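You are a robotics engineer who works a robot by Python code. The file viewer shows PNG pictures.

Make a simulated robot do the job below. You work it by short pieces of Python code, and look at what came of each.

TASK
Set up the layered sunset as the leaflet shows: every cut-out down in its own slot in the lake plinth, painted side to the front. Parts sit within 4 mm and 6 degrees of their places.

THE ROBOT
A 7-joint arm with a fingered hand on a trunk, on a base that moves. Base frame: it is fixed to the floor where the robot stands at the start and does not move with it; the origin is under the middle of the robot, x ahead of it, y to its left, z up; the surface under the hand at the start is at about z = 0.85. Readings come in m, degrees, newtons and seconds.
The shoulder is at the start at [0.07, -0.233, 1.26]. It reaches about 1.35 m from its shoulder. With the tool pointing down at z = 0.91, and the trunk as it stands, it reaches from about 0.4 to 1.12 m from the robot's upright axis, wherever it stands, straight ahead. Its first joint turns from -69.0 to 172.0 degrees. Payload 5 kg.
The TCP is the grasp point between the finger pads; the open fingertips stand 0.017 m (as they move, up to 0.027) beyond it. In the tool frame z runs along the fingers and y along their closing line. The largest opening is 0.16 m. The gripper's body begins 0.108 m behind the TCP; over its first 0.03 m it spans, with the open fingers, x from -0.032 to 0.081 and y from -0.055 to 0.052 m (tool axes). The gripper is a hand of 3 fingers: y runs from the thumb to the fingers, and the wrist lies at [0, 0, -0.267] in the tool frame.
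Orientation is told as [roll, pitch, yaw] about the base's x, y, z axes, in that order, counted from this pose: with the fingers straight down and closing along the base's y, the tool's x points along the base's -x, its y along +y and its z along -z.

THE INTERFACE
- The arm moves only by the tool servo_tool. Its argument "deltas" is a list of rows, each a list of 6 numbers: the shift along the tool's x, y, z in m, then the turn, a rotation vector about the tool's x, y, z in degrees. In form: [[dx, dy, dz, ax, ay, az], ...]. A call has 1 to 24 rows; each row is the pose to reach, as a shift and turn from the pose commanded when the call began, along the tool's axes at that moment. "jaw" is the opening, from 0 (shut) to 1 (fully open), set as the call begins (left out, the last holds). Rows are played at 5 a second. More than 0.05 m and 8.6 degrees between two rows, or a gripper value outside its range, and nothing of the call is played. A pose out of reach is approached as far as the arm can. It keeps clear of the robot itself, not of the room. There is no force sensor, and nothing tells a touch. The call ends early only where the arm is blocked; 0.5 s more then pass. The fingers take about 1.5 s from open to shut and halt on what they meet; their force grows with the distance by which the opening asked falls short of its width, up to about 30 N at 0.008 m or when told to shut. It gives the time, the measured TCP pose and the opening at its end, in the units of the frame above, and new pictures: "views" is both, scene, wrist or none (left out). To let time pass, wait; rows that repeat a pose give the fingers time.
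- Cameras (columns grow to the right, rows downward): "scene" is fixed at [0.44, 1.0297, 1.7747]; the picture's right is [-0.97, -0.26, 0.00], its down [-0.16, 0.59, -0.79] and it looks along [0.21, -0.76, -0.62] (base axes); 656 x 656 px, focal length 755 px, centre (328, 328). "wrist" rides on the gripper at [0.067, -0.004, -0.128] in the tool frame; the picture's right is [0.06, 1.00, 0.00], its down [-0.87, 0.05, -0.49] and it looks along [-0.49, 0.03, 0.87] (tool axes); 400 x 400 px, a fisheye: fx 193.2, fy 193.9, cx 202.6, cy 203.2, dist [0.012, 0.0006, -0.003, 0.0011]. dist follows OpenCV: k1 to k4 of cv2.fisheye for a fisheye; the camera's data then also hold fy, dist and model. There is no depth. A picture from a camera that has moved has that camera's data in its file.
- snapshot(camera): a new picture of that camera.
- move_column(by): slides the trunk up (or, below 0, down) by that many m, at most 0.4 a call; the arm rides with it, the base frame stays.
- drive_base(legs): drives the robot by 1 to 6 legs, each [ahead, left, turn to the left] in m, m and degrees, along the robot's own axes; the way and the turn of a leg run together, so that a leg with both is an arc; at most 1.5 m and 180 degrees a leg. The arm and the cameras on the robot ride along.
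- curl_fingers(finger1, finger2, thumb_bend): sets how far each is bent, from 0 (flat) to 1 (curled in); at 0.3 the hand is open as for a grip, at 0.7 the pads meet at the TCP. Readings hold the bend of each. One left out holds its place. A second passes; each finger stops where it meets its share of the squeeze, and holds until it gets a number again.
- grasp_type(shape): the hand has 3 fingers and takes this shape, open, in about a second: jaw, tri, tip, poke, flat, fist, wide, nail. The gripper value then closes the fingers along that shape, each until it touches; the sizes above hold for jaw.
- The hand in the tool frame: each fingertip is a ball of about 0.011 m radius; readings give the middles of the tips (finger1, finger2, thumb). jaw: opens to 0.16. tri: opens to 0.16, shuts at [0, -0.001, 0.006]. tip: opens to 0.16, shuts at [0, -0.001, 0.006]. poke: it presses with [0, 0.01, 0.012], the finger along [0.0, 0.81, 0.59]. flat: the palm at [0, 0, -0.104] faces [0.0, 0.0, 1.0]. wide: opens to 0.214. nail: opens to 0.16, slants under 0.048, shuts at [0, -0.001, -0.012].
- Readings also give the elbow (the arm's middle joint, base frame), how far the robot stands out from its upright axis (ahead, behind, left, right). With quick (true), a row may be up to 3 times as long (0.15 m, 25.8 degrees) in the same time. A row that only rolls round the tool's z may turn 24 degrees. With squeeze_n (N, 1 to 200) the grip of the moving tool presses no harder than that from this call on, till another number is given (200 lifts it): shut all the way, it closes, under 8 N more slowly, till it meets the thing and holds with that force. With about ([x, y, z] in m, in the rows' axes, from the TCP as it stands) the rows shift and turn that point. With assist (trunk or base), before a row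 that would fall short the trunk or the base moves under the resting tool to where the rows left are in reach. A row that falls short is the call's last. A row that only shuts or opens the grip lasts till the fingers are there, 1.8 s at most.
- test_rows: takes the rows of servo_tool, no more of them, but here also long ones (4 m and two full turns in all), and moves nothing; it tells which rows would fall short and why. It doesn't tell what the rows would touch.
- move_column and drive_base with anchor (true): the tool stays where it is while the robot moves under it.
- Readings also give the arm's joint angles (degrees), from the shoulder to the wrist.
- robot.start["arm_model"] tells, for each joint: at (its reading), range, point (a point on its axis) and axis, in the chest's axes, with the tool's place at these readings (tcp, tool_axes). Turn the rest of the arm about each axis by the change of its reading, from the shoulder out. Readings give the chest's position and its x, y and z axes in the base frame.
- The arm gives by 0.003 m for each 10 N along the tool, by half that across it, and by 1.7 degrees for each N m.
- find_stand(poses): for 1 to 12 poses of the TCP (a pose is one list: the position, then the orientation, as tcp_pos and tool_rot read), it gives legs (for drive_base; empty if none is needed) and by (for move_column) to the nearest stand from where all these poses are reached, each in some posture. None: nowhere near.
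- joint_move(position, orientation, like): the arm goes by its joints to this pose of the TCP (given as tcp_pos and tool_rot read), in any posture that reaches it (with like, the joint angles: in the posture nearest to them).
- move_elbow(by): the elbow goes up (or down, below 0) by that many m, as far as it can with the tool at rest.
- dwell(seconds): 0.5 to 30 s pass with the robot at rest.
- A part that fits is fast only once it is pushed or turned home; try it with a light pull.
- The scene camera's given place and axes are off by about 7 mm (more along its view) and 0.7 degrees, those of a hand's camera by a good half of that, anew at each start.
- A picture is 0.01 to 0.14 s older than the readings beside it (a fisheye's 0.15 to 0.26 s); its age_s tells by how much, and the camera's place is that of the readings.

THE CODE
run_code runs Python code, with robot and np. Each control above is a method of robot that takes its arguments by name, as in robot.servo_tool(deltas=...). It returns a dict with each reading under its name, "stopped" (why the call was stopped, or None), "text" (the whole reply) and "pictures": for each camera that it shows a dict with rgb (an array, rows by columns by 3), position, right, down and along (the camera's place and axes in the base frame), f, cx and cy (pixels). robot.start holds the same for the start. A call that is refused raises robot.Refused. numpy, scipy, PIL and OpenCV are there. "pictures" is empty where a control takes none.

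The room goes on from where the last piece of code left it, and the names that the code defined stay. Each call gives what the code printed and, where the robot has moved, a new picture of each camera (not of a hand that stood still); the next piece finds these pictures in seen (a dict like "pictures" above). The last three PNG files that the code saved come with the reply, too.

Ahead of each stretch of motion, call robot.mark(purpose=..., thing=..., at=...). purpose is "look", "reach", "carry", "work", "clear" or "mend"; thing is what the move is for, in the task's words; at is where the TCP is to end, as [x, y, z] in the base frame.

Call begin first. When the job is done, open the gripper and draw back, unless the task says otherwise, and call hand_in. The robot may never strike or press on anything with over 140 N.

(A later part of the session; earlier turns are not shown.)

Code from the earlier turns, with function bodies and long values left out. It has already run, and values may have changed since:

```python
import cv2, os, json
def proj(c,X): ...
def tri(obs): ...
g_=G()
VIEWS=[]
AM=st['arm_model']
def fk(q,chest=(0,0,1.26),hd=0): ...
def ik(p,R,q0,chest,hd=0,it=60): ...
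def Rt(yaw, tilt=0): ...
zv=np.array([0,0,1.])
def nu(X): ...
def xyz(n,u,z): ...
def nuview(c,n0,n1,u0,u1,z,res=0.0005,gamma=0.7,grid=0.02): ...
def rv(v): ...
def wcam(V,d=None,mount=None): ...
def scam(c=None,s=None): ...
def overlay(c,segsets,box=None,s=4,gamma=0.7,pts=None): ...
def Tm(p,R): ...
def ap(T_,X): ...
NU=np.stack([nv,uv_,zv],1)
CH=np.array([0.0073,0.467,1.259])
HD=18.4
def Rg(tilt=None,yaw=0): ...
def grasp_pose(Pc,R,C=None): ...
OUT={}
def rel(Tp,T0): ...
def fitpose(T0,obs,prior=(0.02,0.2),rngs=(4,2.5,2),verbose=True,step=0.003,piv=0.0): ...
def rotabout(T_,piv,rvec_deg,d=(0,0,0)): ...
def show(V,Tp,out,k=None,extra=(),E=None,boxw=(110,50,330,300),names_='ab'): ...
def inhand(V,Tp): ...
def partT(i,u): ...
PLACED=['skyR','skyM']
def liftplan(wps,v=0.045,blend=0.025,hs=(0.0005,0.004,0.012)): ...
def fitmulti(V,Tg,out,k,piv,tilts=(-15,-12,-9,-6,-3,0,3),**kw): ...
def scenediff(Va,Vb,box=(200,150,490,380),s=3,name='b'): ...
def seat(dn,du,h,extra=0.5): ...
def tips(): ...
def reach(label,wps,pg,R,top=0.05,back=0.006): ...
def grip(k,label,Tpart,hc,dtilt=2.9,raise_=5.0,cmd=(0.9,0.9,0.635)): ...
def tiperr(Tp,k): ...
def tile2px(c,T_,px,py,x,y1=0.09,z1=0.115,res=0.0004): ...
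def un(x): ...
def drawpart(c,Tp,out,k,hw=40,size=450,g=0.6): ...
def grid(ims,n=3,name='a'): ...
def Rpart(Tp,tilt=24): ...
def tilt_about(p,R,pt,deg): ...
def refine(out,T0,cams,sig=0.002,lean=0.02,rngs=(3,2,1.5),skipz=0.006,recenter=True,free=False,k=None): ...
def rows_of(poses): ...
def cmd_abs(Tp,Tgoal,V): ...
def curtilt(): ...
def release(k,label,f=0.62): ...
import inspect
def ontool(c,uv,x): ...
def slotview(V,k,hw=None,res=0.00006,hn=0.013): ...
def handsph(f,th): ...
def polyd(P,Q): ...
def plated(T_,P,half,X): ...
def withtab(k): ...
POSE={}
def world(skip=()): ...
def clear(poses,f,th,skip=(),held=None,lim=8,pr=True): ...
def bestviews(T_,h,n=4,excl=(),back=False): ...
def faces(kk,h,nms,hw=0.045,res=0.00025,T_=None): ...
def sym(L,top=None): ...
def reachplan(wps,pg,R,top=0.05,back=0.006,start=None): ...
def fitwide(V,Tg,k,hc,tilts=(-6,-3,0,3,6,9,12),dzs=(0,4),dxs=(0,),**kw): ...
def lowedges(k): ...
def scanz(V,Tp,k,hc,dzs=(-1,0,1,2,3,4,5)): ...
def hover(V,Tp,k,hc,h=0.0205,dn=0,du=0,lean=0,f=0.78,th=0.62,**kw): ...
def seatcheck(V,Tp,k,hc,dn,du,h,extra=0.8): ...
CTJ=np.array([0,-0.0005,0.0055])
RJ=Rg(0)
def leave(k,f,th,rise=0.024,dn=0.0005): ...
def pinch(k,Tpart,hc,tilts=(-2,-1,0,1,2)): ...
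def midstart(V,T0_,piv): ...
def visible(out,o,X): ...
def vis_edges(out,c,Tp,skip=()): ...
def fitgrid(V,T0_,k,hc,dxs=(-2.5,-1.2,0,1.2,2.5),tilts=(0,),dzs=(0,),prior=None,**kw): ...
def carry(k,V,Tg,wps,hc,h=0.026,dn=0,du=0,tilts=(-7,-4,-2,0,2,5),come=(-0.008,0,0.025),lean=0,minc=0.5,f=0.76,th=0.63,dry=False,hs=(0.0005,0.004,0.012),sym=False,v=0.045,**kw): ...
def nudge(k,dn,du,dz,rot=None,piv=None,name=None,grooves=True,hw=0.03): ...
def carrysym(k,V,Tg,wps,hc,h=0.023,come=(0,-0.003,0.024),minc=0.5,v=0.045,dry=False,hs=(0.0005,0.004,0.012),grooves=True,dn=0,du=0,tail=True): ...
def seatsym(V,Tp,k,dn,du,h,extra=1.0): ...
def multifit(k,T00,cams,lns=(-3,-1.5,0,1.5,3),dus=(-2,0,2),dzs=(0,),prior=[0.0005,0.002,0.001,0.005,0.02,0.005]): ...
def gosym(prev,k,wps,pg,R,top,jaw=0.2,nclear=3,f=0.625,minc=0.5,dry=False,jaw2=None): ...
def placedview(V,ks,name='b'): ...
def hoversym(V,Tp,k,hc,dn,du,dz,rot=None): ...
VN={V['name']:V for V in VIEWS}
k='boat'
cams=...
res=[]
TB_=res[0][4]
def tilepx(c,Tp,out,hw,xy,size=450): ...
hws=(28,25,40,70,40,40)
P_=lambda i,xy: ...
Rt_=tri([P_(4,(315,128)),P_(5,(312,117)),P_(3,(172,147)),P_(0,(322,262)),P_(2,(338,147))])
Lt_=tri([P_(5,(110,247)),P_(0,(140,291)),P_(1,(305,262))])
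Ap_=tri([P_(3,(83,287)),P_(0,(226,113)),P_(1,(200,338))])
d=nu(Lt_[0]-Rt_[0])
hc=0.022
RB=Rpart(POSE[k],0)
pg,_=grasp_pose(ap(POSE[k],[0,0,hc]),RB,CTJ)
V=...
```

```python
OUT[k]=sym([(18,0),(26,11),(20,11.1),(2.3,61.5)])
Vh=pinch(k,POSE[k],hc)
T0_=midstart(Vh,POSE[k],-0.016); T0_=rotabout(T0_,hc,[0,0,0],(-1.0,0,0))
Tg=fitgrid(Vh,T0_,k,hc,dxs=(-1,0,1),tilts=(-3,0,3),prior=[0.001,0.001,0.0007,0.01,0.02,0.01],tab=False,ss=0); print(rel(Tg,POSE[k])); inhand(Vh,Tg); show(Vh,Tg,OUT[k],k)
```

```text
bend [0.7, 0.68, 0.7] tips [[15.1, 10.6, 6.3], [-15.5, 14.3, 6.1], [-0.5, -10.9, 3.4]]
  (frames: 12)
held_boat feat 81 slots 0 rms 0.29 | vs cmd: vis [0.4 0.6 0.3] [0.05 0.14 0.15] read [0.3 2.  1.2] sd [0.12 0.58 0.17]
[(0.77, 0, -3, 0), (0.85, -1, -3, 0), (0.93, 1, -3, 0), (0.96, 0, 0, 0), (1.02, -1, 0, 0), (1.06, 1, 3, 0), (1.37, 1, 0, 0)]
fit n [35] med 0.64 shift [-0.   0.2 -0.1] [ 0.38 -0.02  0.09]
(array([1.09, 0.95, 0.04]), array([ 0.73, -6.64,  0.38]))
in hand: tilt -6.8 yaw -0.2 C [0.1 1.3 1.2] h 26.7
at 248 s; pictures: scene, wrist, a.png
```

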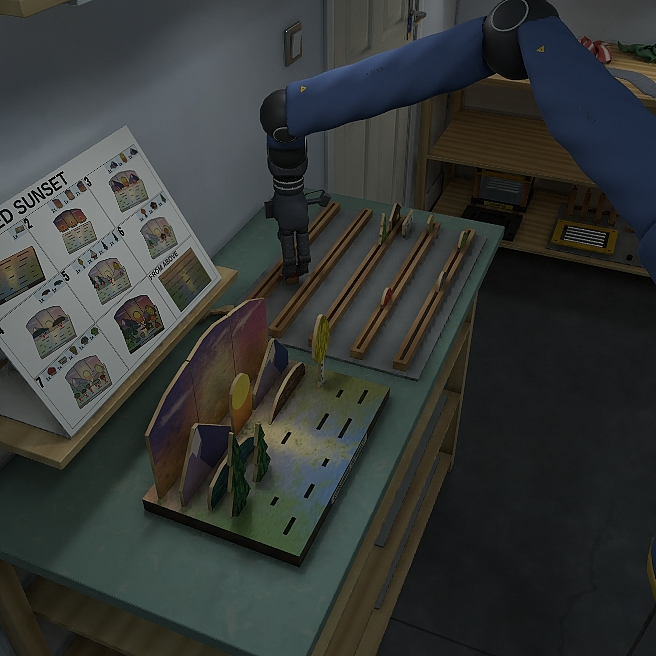

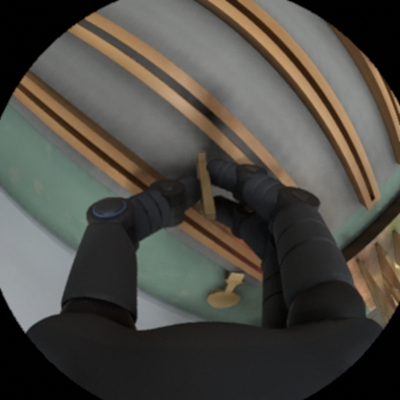

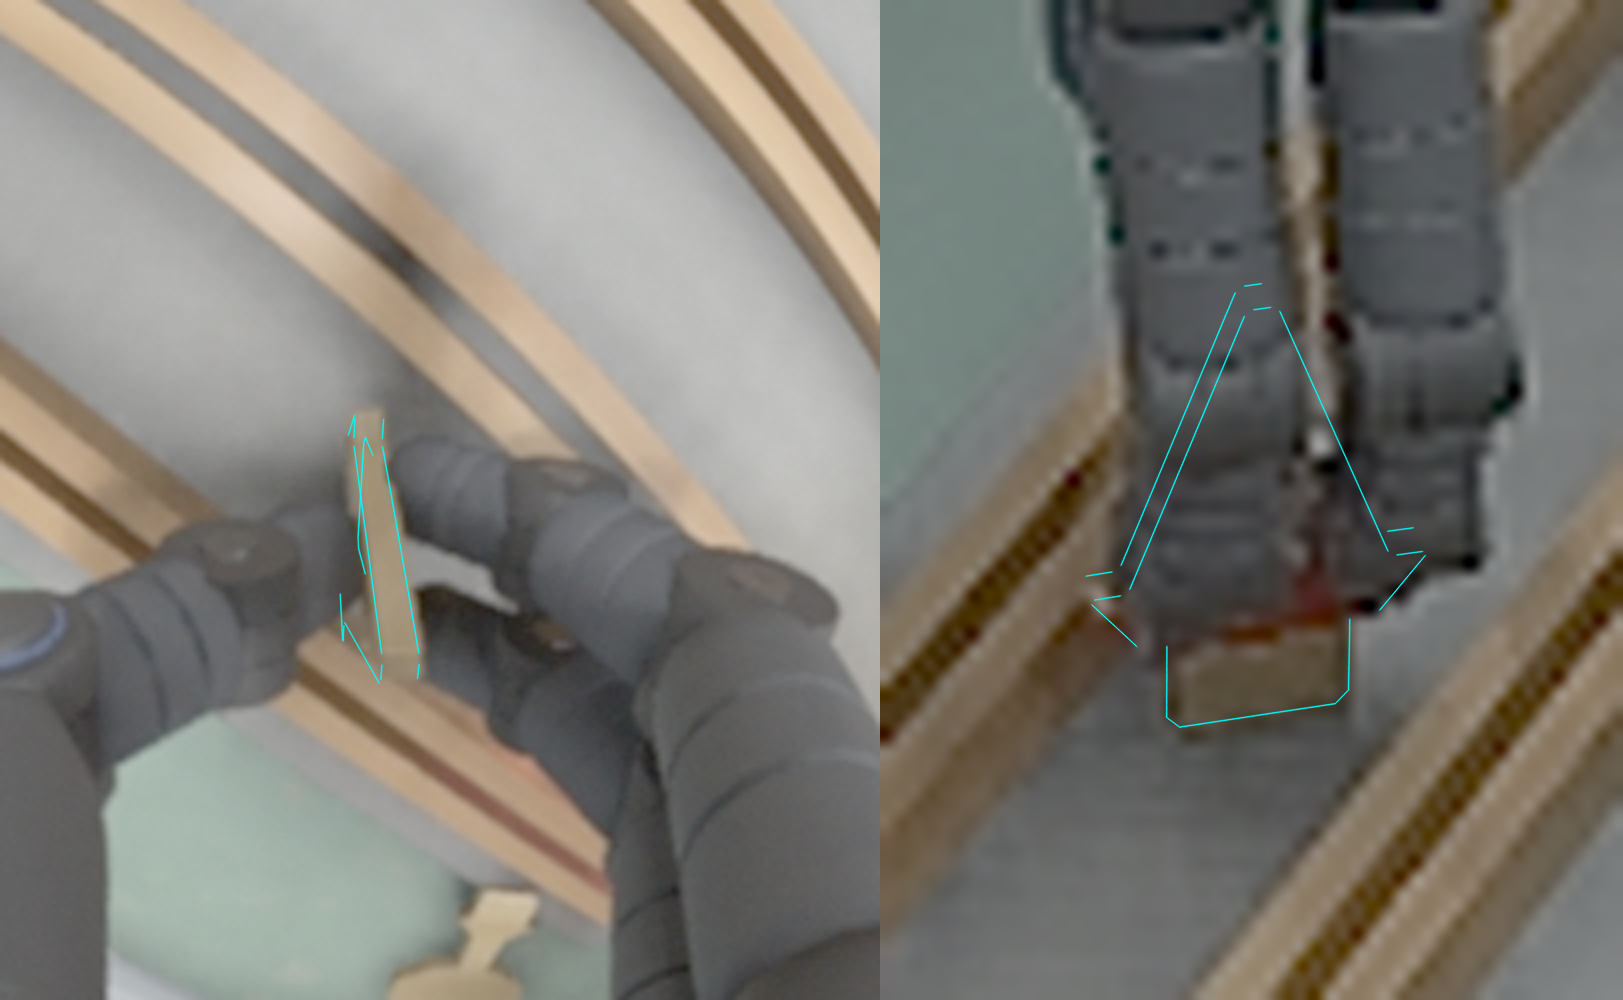

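```python
Tg=rotabout(Tg,hc,[0,1.5,2.5])
Vo,To=carrysym(k,Vh,Tg,[(g_.p+xyz(0,0.002,0.06),g_.R),(xyz(0.84,-0.06,1.0),Rg(-1,np.radians(-38))),(xyz(0.675,0.085,1.06),None),(xyz(0.672,0.235,1.055),None),(xyz(0.70,0.305,0.985),None)],hc,h=0.025)
```

```text
clear f0.69 th0.69 {'plinth': (5.6, 'PART', '172/172'), 'sun': (5.1, 'th middle', '170/172')}
t 252.9 tcp [0.7407, 0.2106, 0.9303] [5.4, 0.7, 79.7] err mm [-0.6  0.5 -0.1] [0.06 0.25 0.17] w 0.0022 q [-37.6, 128.9, 17.7, 116.4, -55.4, 20.5, -11.3]
bend [0.7, 0.69, 0.7] tips [[15.1, 10.6, 6.3], [-15.5, 14.3, 6.1], [-0.5, -10.9, 3.4]]
  (frames: 12)
over_boat feat 9 slots 9 rms 0.77 | vs cmd: vis [ 0.1 -0.7 -0.3] [-0.04  0.25  0.16] read [-0.7  0.4 -0.1] sd [0.15 0.25 0.28]
prev-fit REL (array([-0.36, -1.28, 24.36]), array([0.02, 0.12, 0.  ])) TIP [-0.4  -1.27  8.06]
at 253 s; pictures: scene, wrist, b.png, a.png
```

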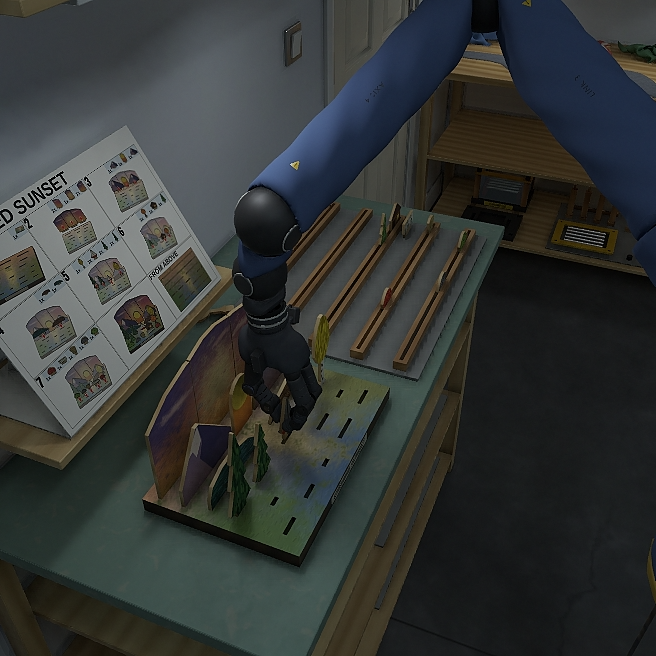

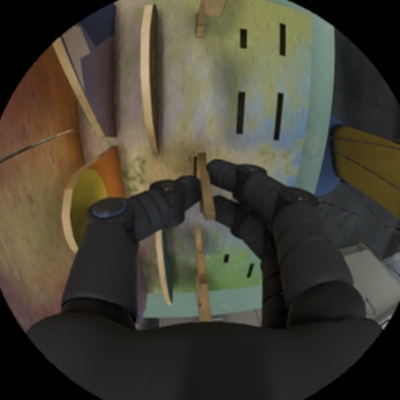

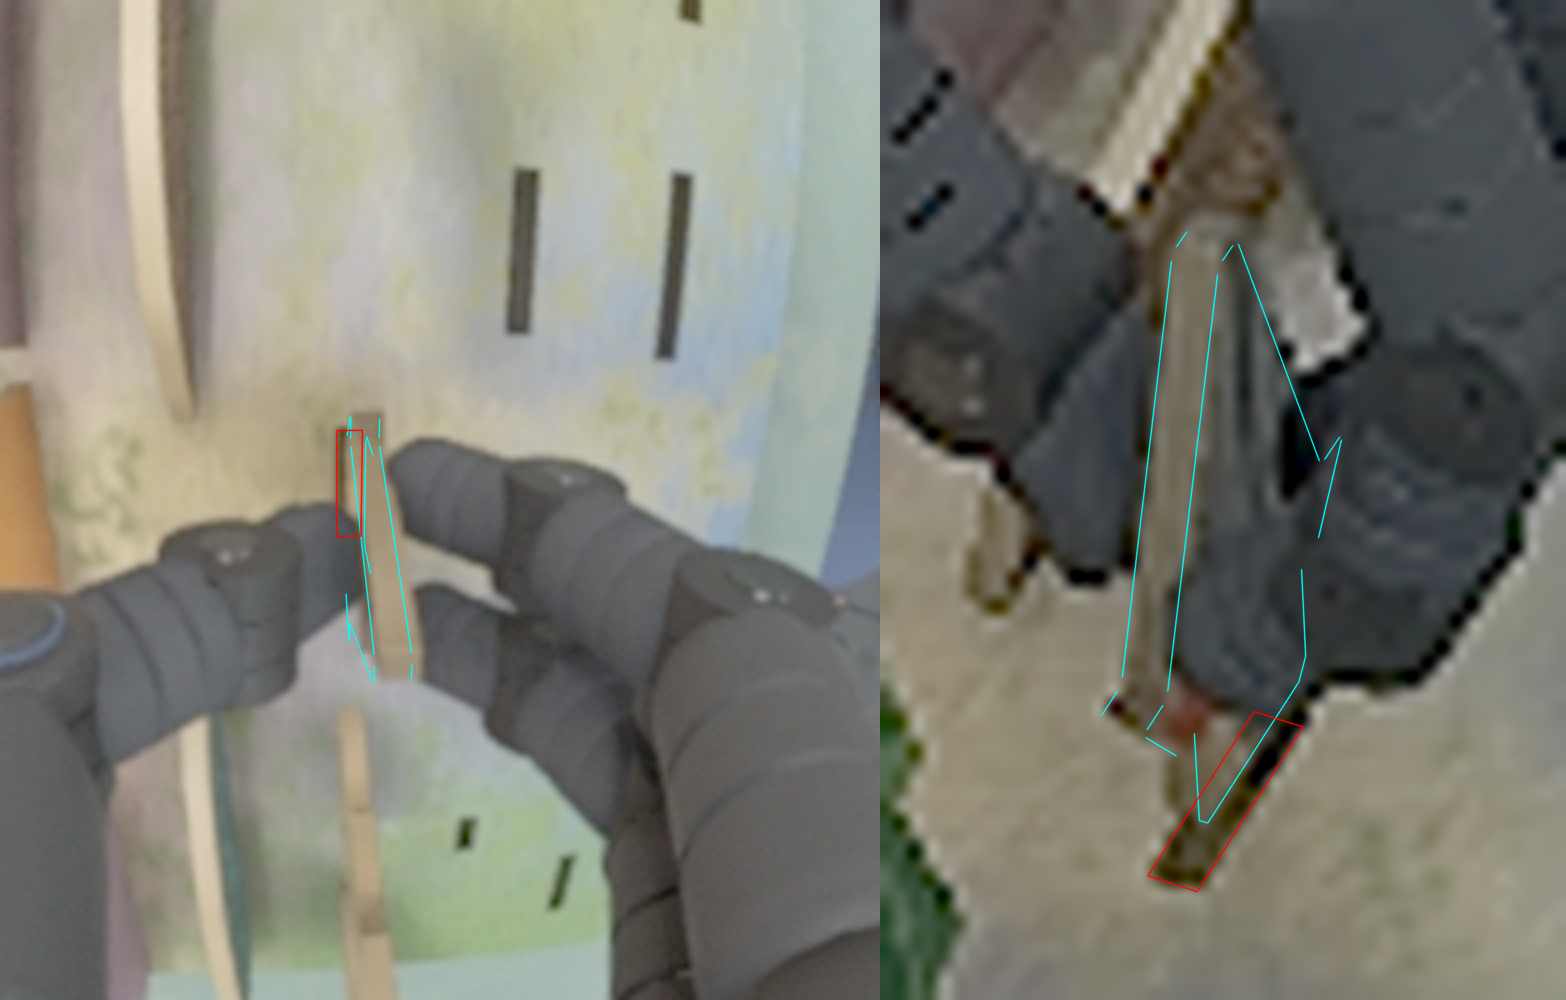

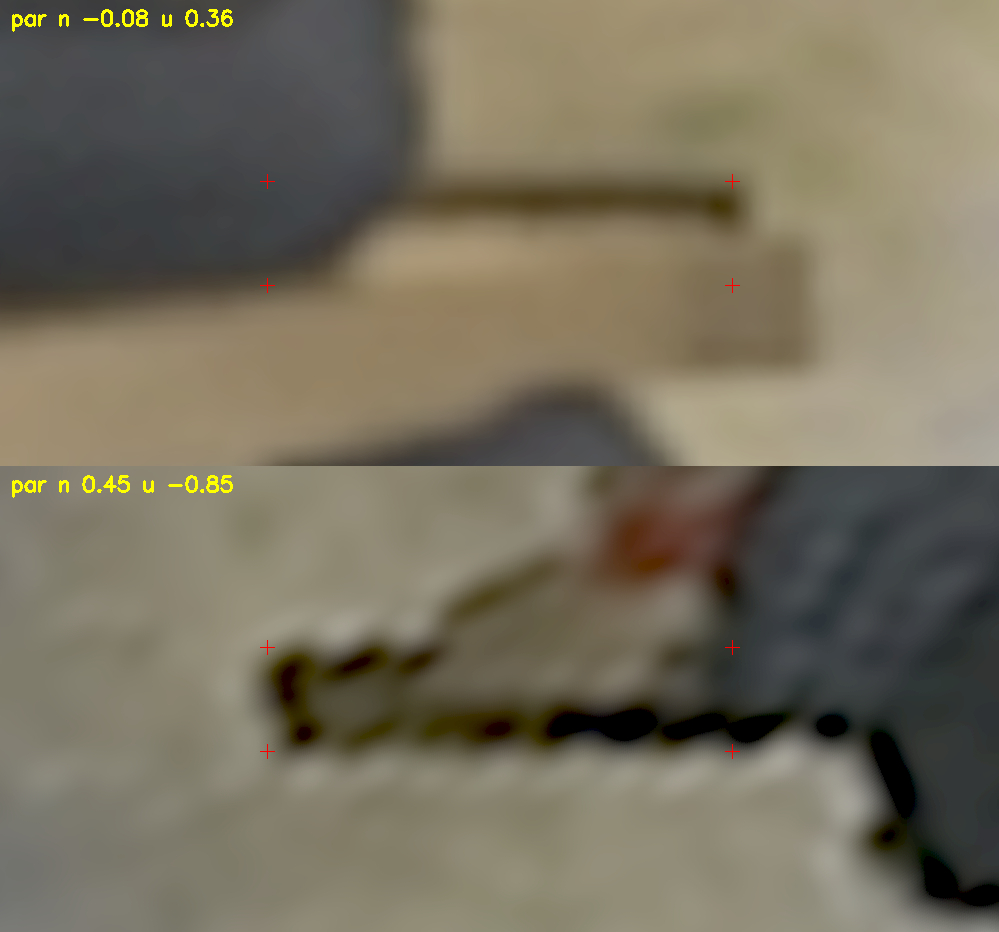

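```python
Vi,Ti=seatsym(Vo,To,k,1.1,1.0,24.6)
```

```text
t 254.5 tcp [0.7432, 0.2105, 0.9044] [5.6, 0.8, 79.6] err mm [ 0.6 -0.4 -0.4] [-0.    0.47  0.07] w 0.0022 q [-40.4, 129.0, 17.8, 115.8, -53.7, 18.8, -11.1]
  (frames: 12)
in_boat feat 9 slots 9 rms 0.96 | vs cmd: vis [ 0.9 -0.4  2.8] [-0.1   0.39  0.1 ] read [ 0.7 -0.3 -0.4] sd [0.12 0.25 0.28]
bend [0.7, 0.69, 0.7] tips [[15.1, 10.6, 6.3], [-15.1, 13.1, 6.1], [-0.5, -10.9, 3.4]]
carried REL (array([ 1.42, -0.02,  1.94]), array([-0.04,  0.26, -0.05]))
at 255 s; pictures: scene, wrist, a.png, b.png
```

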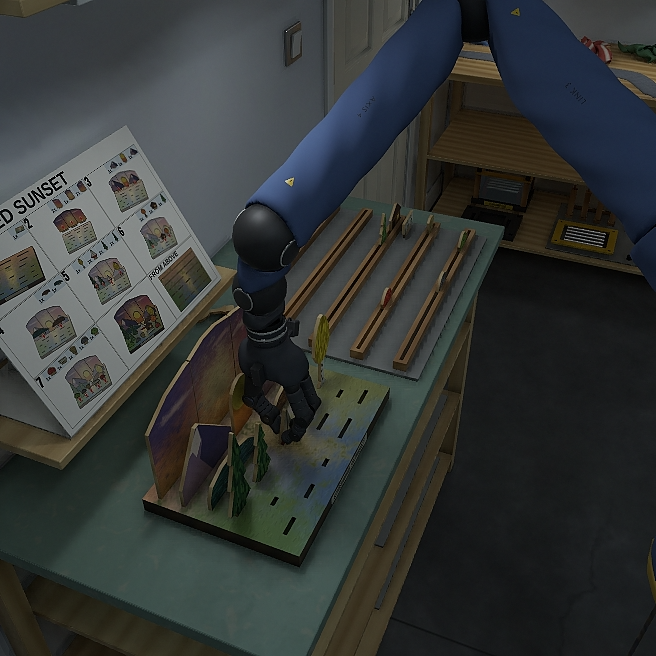

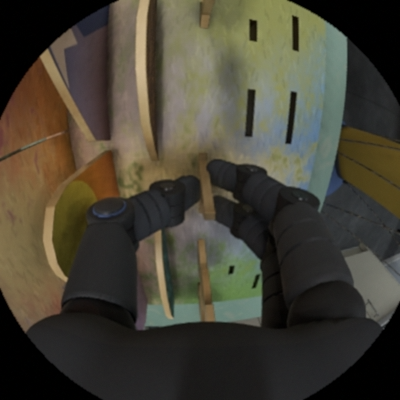

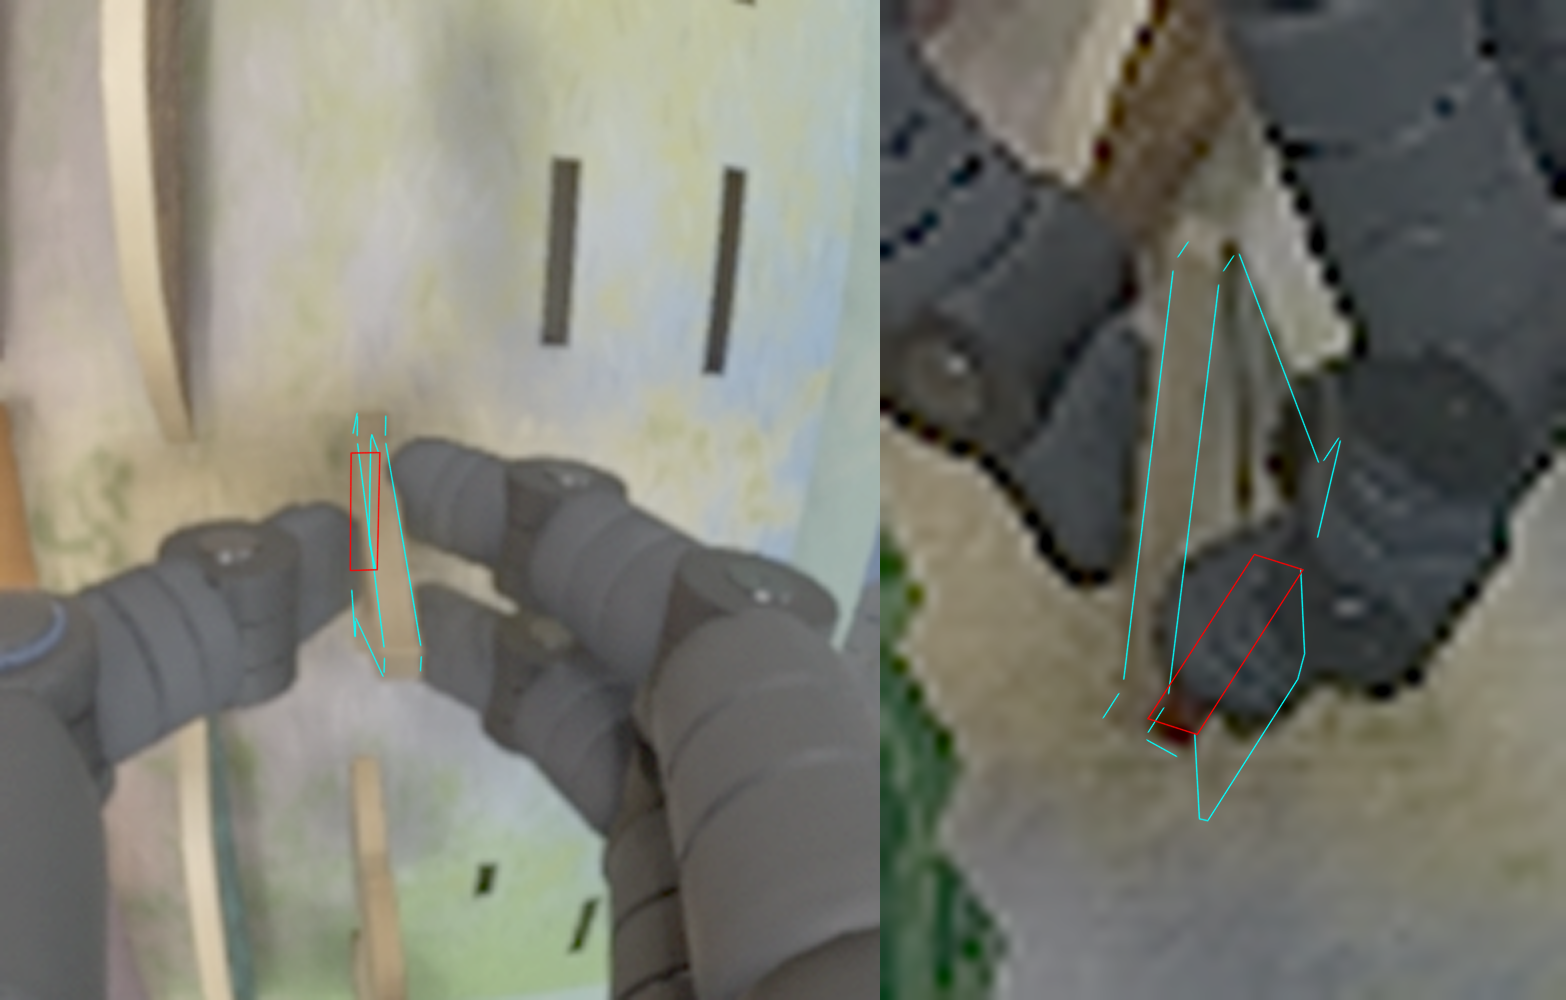

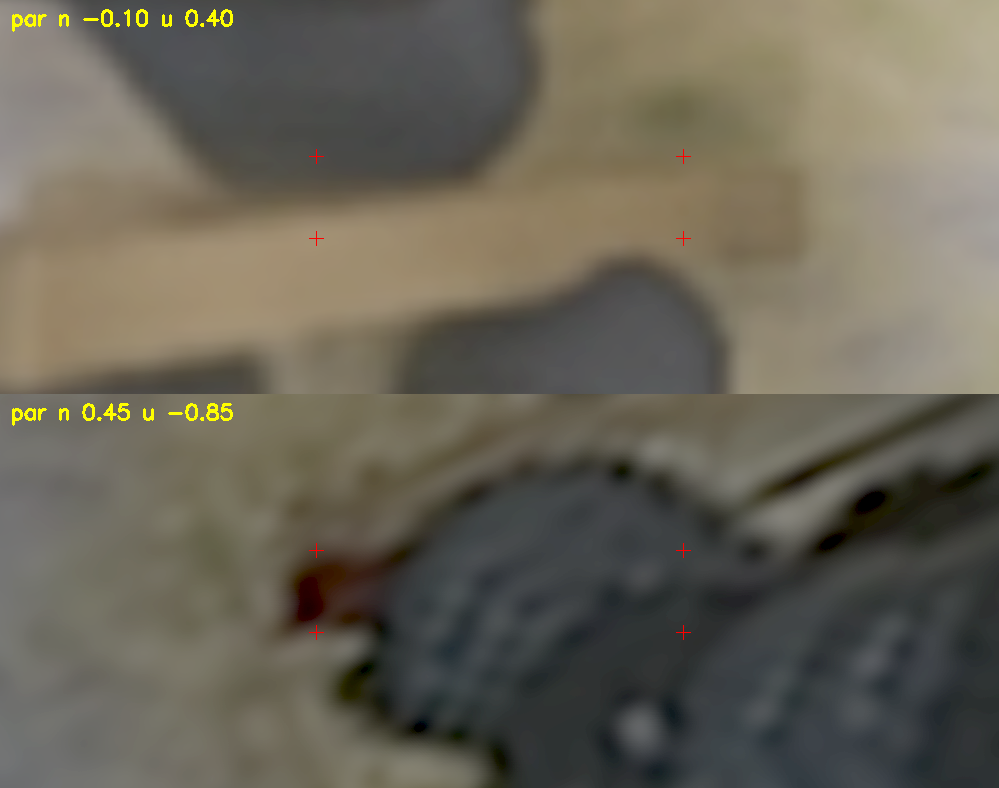

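```python
PLACED.append('boat'); VN={V['name']:V for V in VIEWS}
ims=[]
for nm in('atPineT','at_boat','over_birch2','hover_birch','over_brown','prepink','way2','way4'):
    a=nuview(wcam(VN[nm]),0.93,1.13,-0.06,0.14,0.857,0.0004,0.7,0.02); cv2.putText(a,nm,(60,60),0,0.6,(255,255,255),1); ims.append(a)
grid(ims,4,'a')
print(AM)
```

```text
{'at': [-17.5, 133.51, 18.7, 120.83, -62.7, 31.87, 52.96], 'range': [[-66.0, 170.0], [-23.0, 147.0], [-147.0, 147.0], [2.0, 144.0], [-84.0, 84.0], [-115.0, 115.0], [-172.0, 172.0]], 'point': [[0.0663, -0.1391, 0.0014], [0.0663, -0.227, 0.0019], [0.1009, -0.3486, 0.1132], [0.2182, -0.6242, 0.3706], [0.5536, -0.406, 0.2249], [0.5937, -0.4368, 0.1454], [0.594, -0.4373, 0.0904]], 'axis': [[0.0, -1.0, 0.0049], [-0.9546, 0.0015, 0.2979], [0.205, -0.7221, 0.6607], [-0.1015, 0.6558, 0.7481], [0.675, -0.507, 0.536], [0.6028, 0.7978, -0.0044], [0.0049, -0.0093, -0.9999]], 'slides': [False, False, False, False, False, False, False], 'tcp': [0.595, -0.4392, -0.1214], 'tool_axes': [[-1.0, 0.0006, -0.0049], [0.0006, 1.0, -0.0093], [0.0049, -0.0093, -0.9999]]}
at 255 s; pictures: a.png
```

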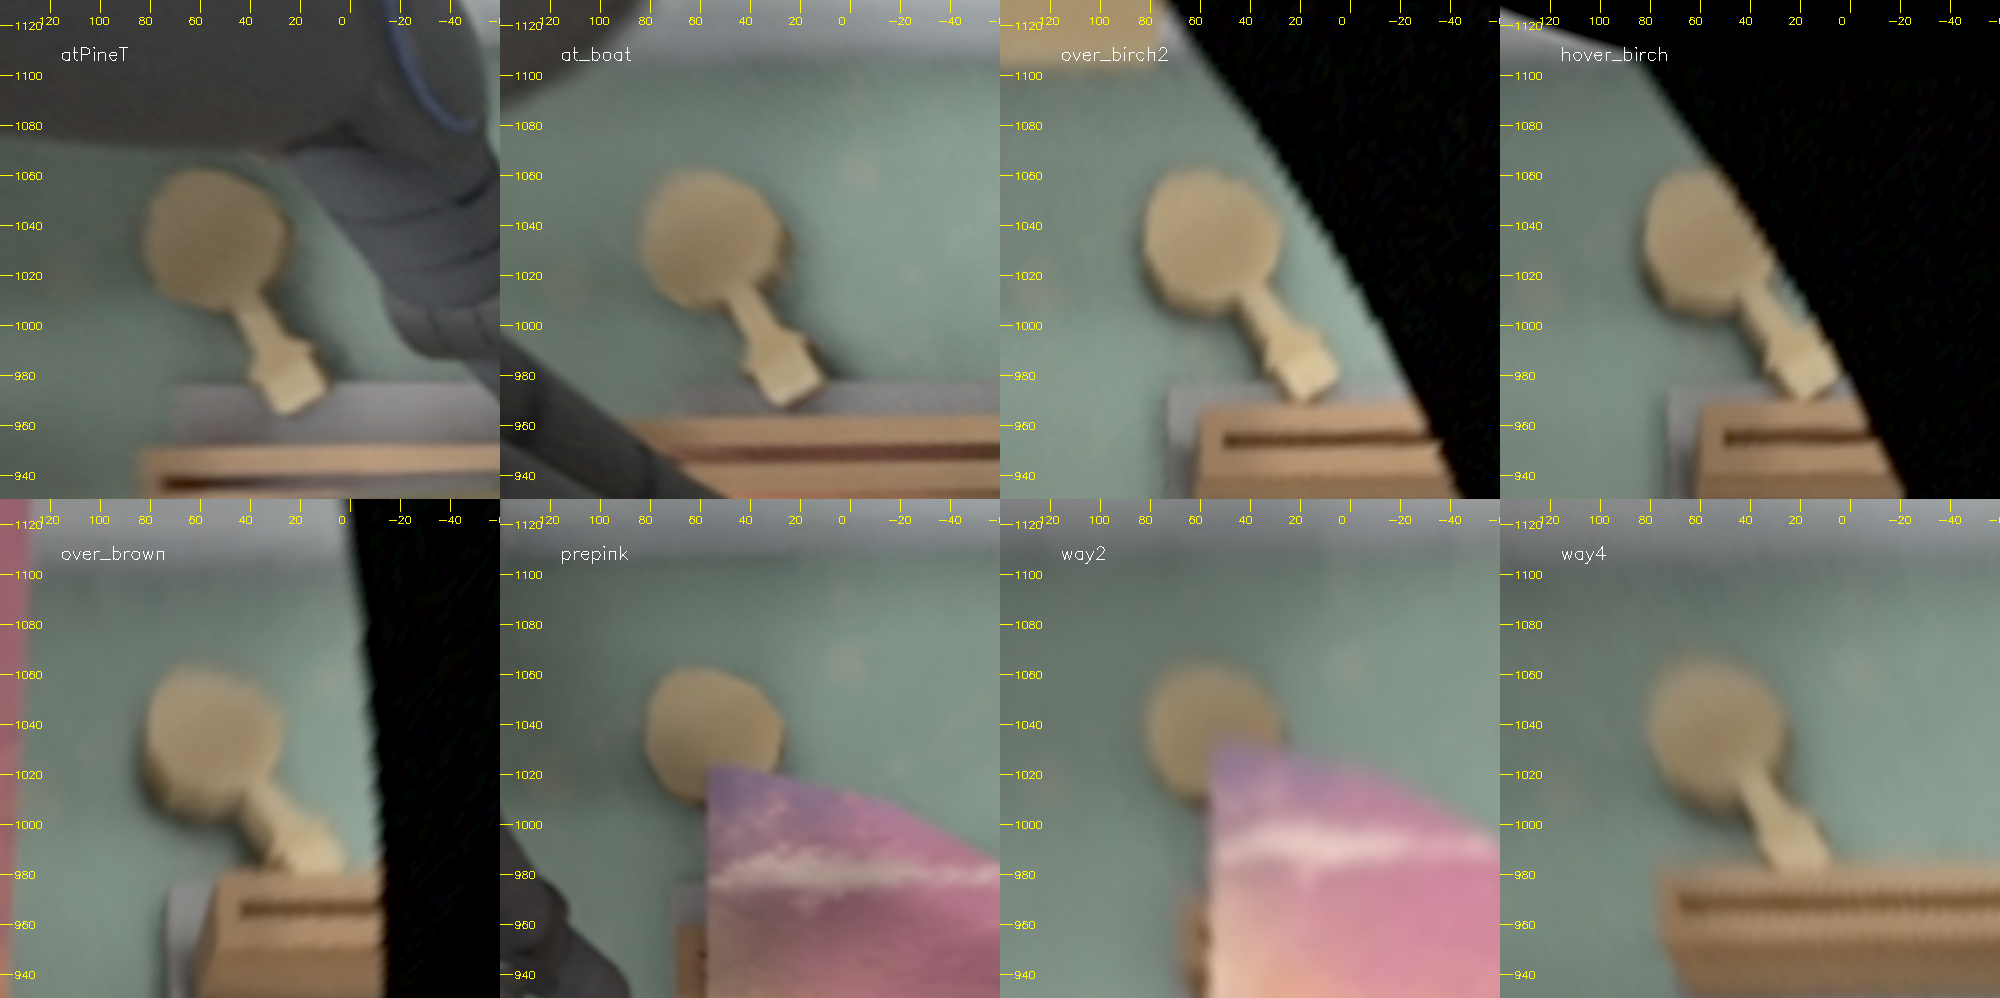

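```python
s=scam(VN['at_boat']['scene'])
sh=[(xyz(0.901,0.092,1.014),xyz(1.11,0.092,1.014)),(xyz(0.901,0.092,1.014),xyz(0.901,0.5,1.014)),(xyz(0.901,0.092,1.003),xyz(0.901,0.5,1.003))]
ims=[overlay(s,[sh],(150,200,300,350),4,0.6)]
for nm,bx in(('over_birch2',(0,60,150,210)),('way2',(180,120,330,270)),('prepink',(0,0,400,400)),('way3',(0,0,400,400)),('pinkup',(0,0,400,400))):
    ims.append(overlay(wcam(VN[nm]),[[(a+(b-a)*t,a+(b-a)*(t+0.1)) for a,b in sh for t in np.arange(10)/10]],bx,600/(bx[2]-bx[0]),0.6))
grid([a[:600,:600] for a in ims],3,'a')
```

```text
at 255 s; pictures: a.png
```

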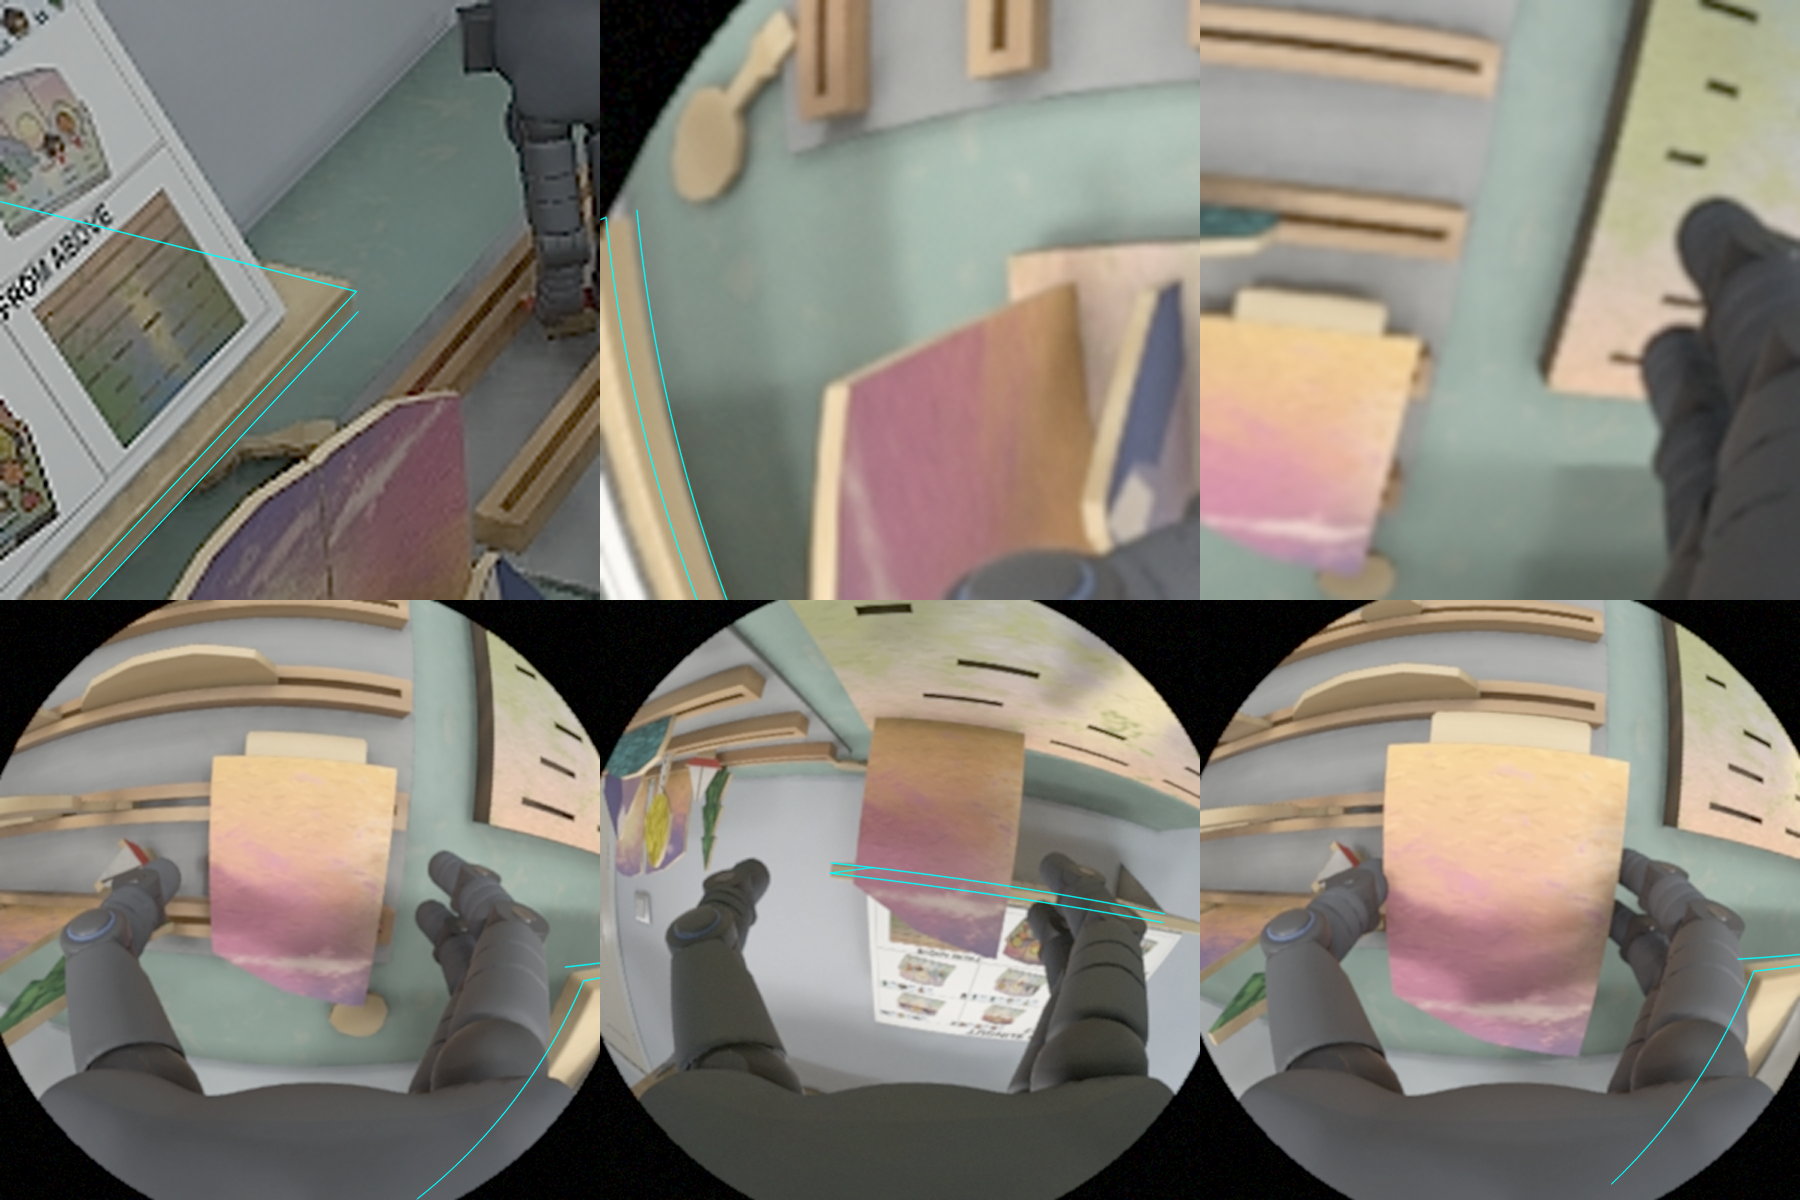

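```python
k='orange'
az=np.radians(31); upv=xyz(np.cos(az),np.sin(az),-0.055); upv/=np.linalg.norm(upv)
xb=zv-upv*(upv@zv); xb/=np.linalg.norm(xb)     # part x = back normal, pointing up
TO=Tm(xyz(0.987,0.025,0.8595),np.c_[xb,np.cross(upv,xb),upv])
OUT[k]=sym([(12.5,0),(12,3),(5.3,10),(5,29),(16,33),(26,46),(27.5,61),(21,75),(8,83)])
cams=[(wcam(VN[n_]),0.4) for n_ in('atPineT','at_boat','over_birch2','prepink','way4','over_brown')]
T1,E=fitpose(TO,[(c,vis_edges(OUT[k],c,TO),s) for c,s in cams[:3]+cams[4:]],prior=[0.002,0.002,0.002,0.03,0.03,0.03],rngs=(2.5,1.5,1.5),piv=0.04)
print(rel(T1,TO),[ (nu(ap(T1,[0,0,h]))*1e3).round(1) for h in(-0.016,0,0.02,0.056,0.083)])
grid([drawpart(c,T1,OUT[k],k,hw) for (c,_),hw in zip(cams,(36,30,36,45,36,40))])
RP=Rg(0,np.radians(-59)); RH=Rt(0,90); print(nu(RP[:,0]),nu(RH[:,0]),nu(RH[:,2]),nu(RH[:,1]))
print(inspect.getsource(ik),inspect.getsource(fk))
```

```text
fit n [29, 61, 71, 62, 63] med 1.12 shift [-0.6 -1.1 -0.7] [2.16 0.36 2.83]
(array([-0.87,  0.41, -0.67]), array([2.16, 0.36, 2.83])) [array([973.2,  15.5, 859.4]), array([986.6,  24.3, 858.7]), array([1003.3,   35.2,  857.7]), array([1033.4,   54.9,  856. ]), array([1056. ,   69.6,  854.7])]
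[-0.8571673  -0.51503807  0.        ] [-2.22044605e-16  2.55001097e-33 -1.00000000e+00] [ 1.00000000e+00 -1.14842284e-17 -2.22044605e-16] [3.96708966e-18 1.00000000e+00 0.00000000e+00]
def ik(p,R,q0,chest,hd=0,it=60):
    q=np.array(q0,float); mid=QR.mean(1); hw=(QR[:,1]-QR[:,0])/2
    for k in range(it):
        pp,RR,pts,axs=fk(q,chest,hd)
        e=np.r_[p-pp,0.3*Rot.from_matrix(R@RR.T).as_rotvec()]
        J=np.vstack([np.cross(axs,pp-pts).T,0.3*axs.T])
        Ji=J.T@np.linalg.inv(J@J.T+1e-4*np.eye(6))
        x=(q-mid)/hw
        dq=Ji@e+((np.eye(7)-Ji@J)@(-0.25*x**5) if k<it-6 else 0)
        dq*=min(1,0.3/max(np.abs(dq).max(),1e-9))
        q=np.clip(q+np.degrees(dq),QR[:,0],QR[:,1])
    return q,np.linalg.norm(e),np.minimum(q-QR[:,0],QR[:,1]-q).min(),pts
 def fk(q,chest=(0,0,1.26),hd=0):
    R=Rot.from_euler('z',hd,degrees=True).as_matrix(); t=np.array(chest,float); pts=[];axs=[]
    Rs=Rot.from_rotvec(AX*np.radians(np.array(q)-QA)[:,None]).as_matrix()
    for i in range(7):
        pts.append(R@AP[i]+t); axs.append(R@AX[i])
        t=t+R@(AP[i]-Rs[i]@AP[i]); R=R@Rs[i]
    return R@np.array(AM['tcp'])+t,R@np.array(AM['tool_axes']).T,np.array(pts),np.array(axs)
at 255 s; pictures: a.png
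```

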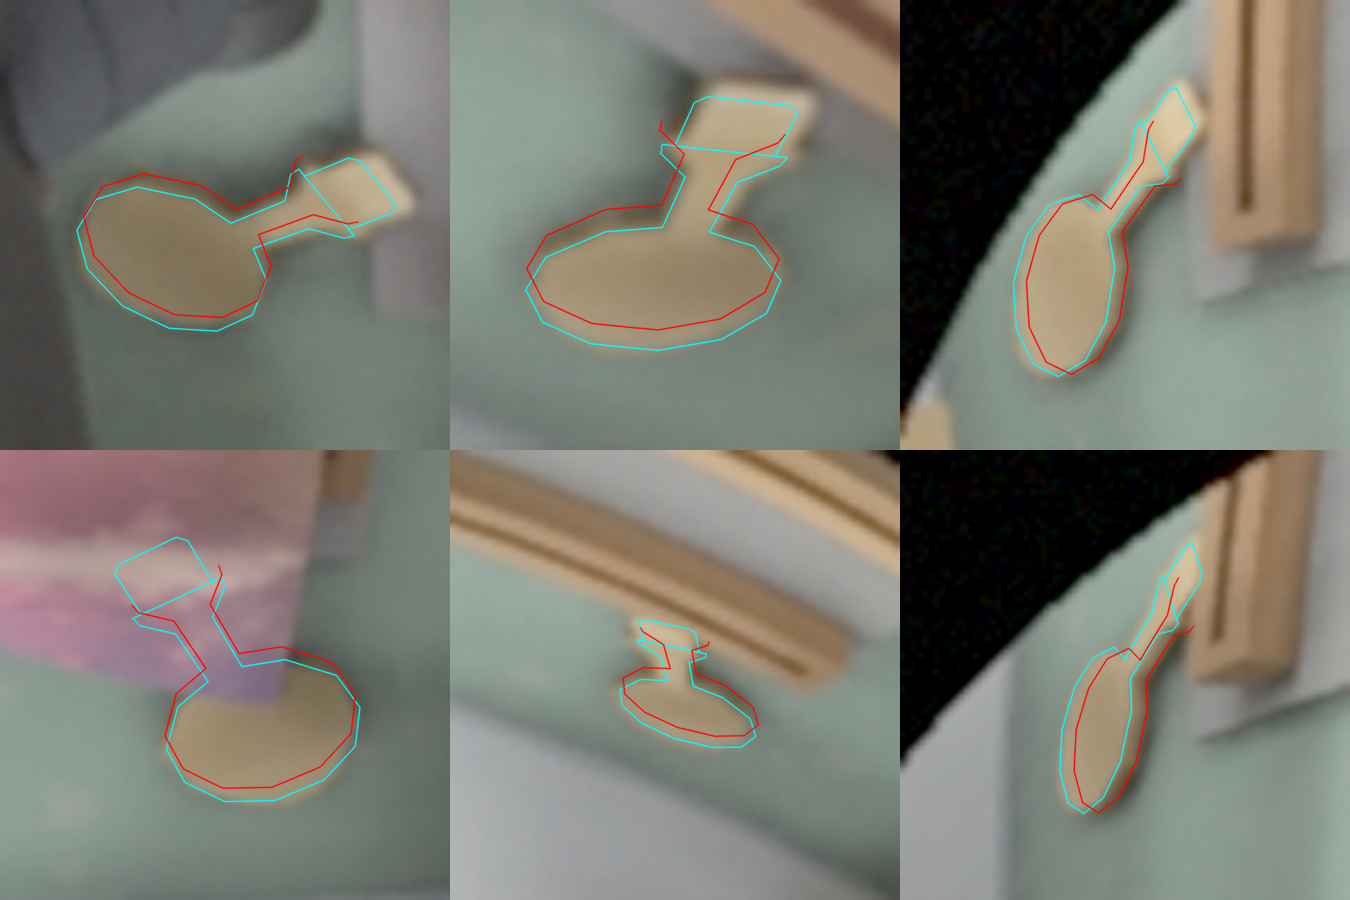

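```python
POSE['orange']=T1; TO=T1
RP=Rg(0,np.radians(-57)); pP=ap(TO,[0,0,0.02]); pP[2]=0.866
q=np.array(g_.last['joint angles'])
def trace(wps,q,pr=True):
    out=[]
    for p,R in wps:
        q,e,m,pts=ik(p,R,q,CH,HD); out.append(q)
        if pr: print((nu(p)*1e3).round(0),q.round(0),'err %.4f margin %.0f'%(e,m),'elbow',(nu(pts[3])*1e3).round(0))
    return out
for u_ in(-0.10,0.0):
    W=[(xyz(0.74,0.10,1.07),Rg(0,np.radians(-20))),(xyz(0.96,-0.04,0.99),RP),(pP,RP),(xyz(0.96,-0.04,0.97),RP),(xyz(0.85,-0.05,0.99),Rt(15,20)),(xyz(0.74,u_,0.99),Rt(5,50)),(xyz(0.64,u_,0.97),Rt(0,80)),(xyz(0.612,u_,0.93),RH),(xyz(0.612,u_,0.895),RH)]
    trace(W,q); print(robot.test_rows(deltas=rows_of(W))['text'][:400])
```

```text
[ 740.  100. 1070.] [ -7. 127. -10. 109. -60.  29. -17.] err 0.0000 margin 20 elbow [ 373.  -79. 1589.]
[960. -40. 990.] [-42. 128.  -3.  67. -50.  44.   2.] err 0.0000 margin 19 elbow [ 532.   10. 1494.]
[1003.   35.  866.] [-59. 132.   4.  63. -37.  43.  14.] err 0.0000 margin 7 elbow [ 593.   68. 1424.]
[960. -40. 970.] [-44. 128.  -2.  67. -48.  43.   3.] err 0.0000 margin 19 elbow [ 536.    8. 1484.]
[850. -50. 990.] [  6. 114. -27. 100. -49.   9.  23.] err 0.0000 margin 33 elbow [ 344. -170. 1478.]
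[ 740. -100.  990.] [ 45. 124. -79. 122.  -9. -17.  19.] err 0.0000 margin 22 elbow [ 140. -231. 1471.]
[ 640. -100.  970.] [  44.  118. -117.  127.   65.  -21.  -13.] err 0.0000 margin 17 elbow [ 175. -246. 1419.]
[ 612. -100.  930.] [  90.  129. -145.  124.   53.   -7.  -27.] err 0.0000 margin 2 elbow [  -4. -262. 1230.]
[ 612. -100.  895.] [ 101.  137. -147.  122.   43.   -3.  -31.] err 0.0115 margin 0 elbow [ -58. -239. 1153.]
every row is in reach
fingertips at the last pose, as now bent (base frame): [[0.6, -0.174, 0.88], [0.6, -0.172, 0.91], [0.595, -0.196, 0.895]]
[ 740.  100. 1070.] [ -7. 127. -10. 109. -60.  29. -17.] err 0.0000 margin 20 elbow [ 373.  -79. 1589.]
[960. -40. 990.] [-42. 128.  -3.  67. -50.  44.   2.] err 0.0000 margin 19 elbow [ 532.   10. 1494.]
[1003.   35.  866.] [-59. 132.   4.  63. -37.  43.  14.] err 0.0000 margin 7 elbow [ 593.   68. 1424.]
[960. -40. 970.] [-44. 128.  -2.  67. -48.  43.   3.] err 0.0000 margin 19 elbow [ 536.    8. 1484.]
[850. -50. 990.] [  6. 114. -27. 100. -49.   9.  23.] err 0.0000 margin 33 elbow [ 344. -170. 1478.]
[740.  -0. 990.] [ 44. 120. -72. 129. -17. -28.  25.] err 0.0000 margin 15 elbow [ 178. -235. 1450.]
[640.  -0. 970.] [  47.  112. -118.  136.   71.  -29.  -27.] err 0.0000 margin 8 elbow [ 212. -251. 1372.]
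[612.   0. 930.] [  56.   99. -141.  131.   84.  -18.  -38.] err 0.1142 margin 0 elbow [ 291. -241. 1278.]
[612.   0. 895.] [  11.   92. -106.  128.   84.  -18.  -37.] err 0.2026 margin 0 elbow [ 347. -217. 1246.]
would fall short: row 8, 9 (row 8: joint 3, 5 at its end (1 is at the shoulder); short by 0.007 m and 1.0 degrees; another posture of the arm reaches the last pose; with assist the robot looks for a place from which the rows are in reach)
fingertips at the last pose, as now bent (base frame): [[0.614, -0.075, 0.88], [0.614, -0.073, 0.91], [0.609, -0.097, 0.895]]
at 255 s; pictures: scene, wrist
```

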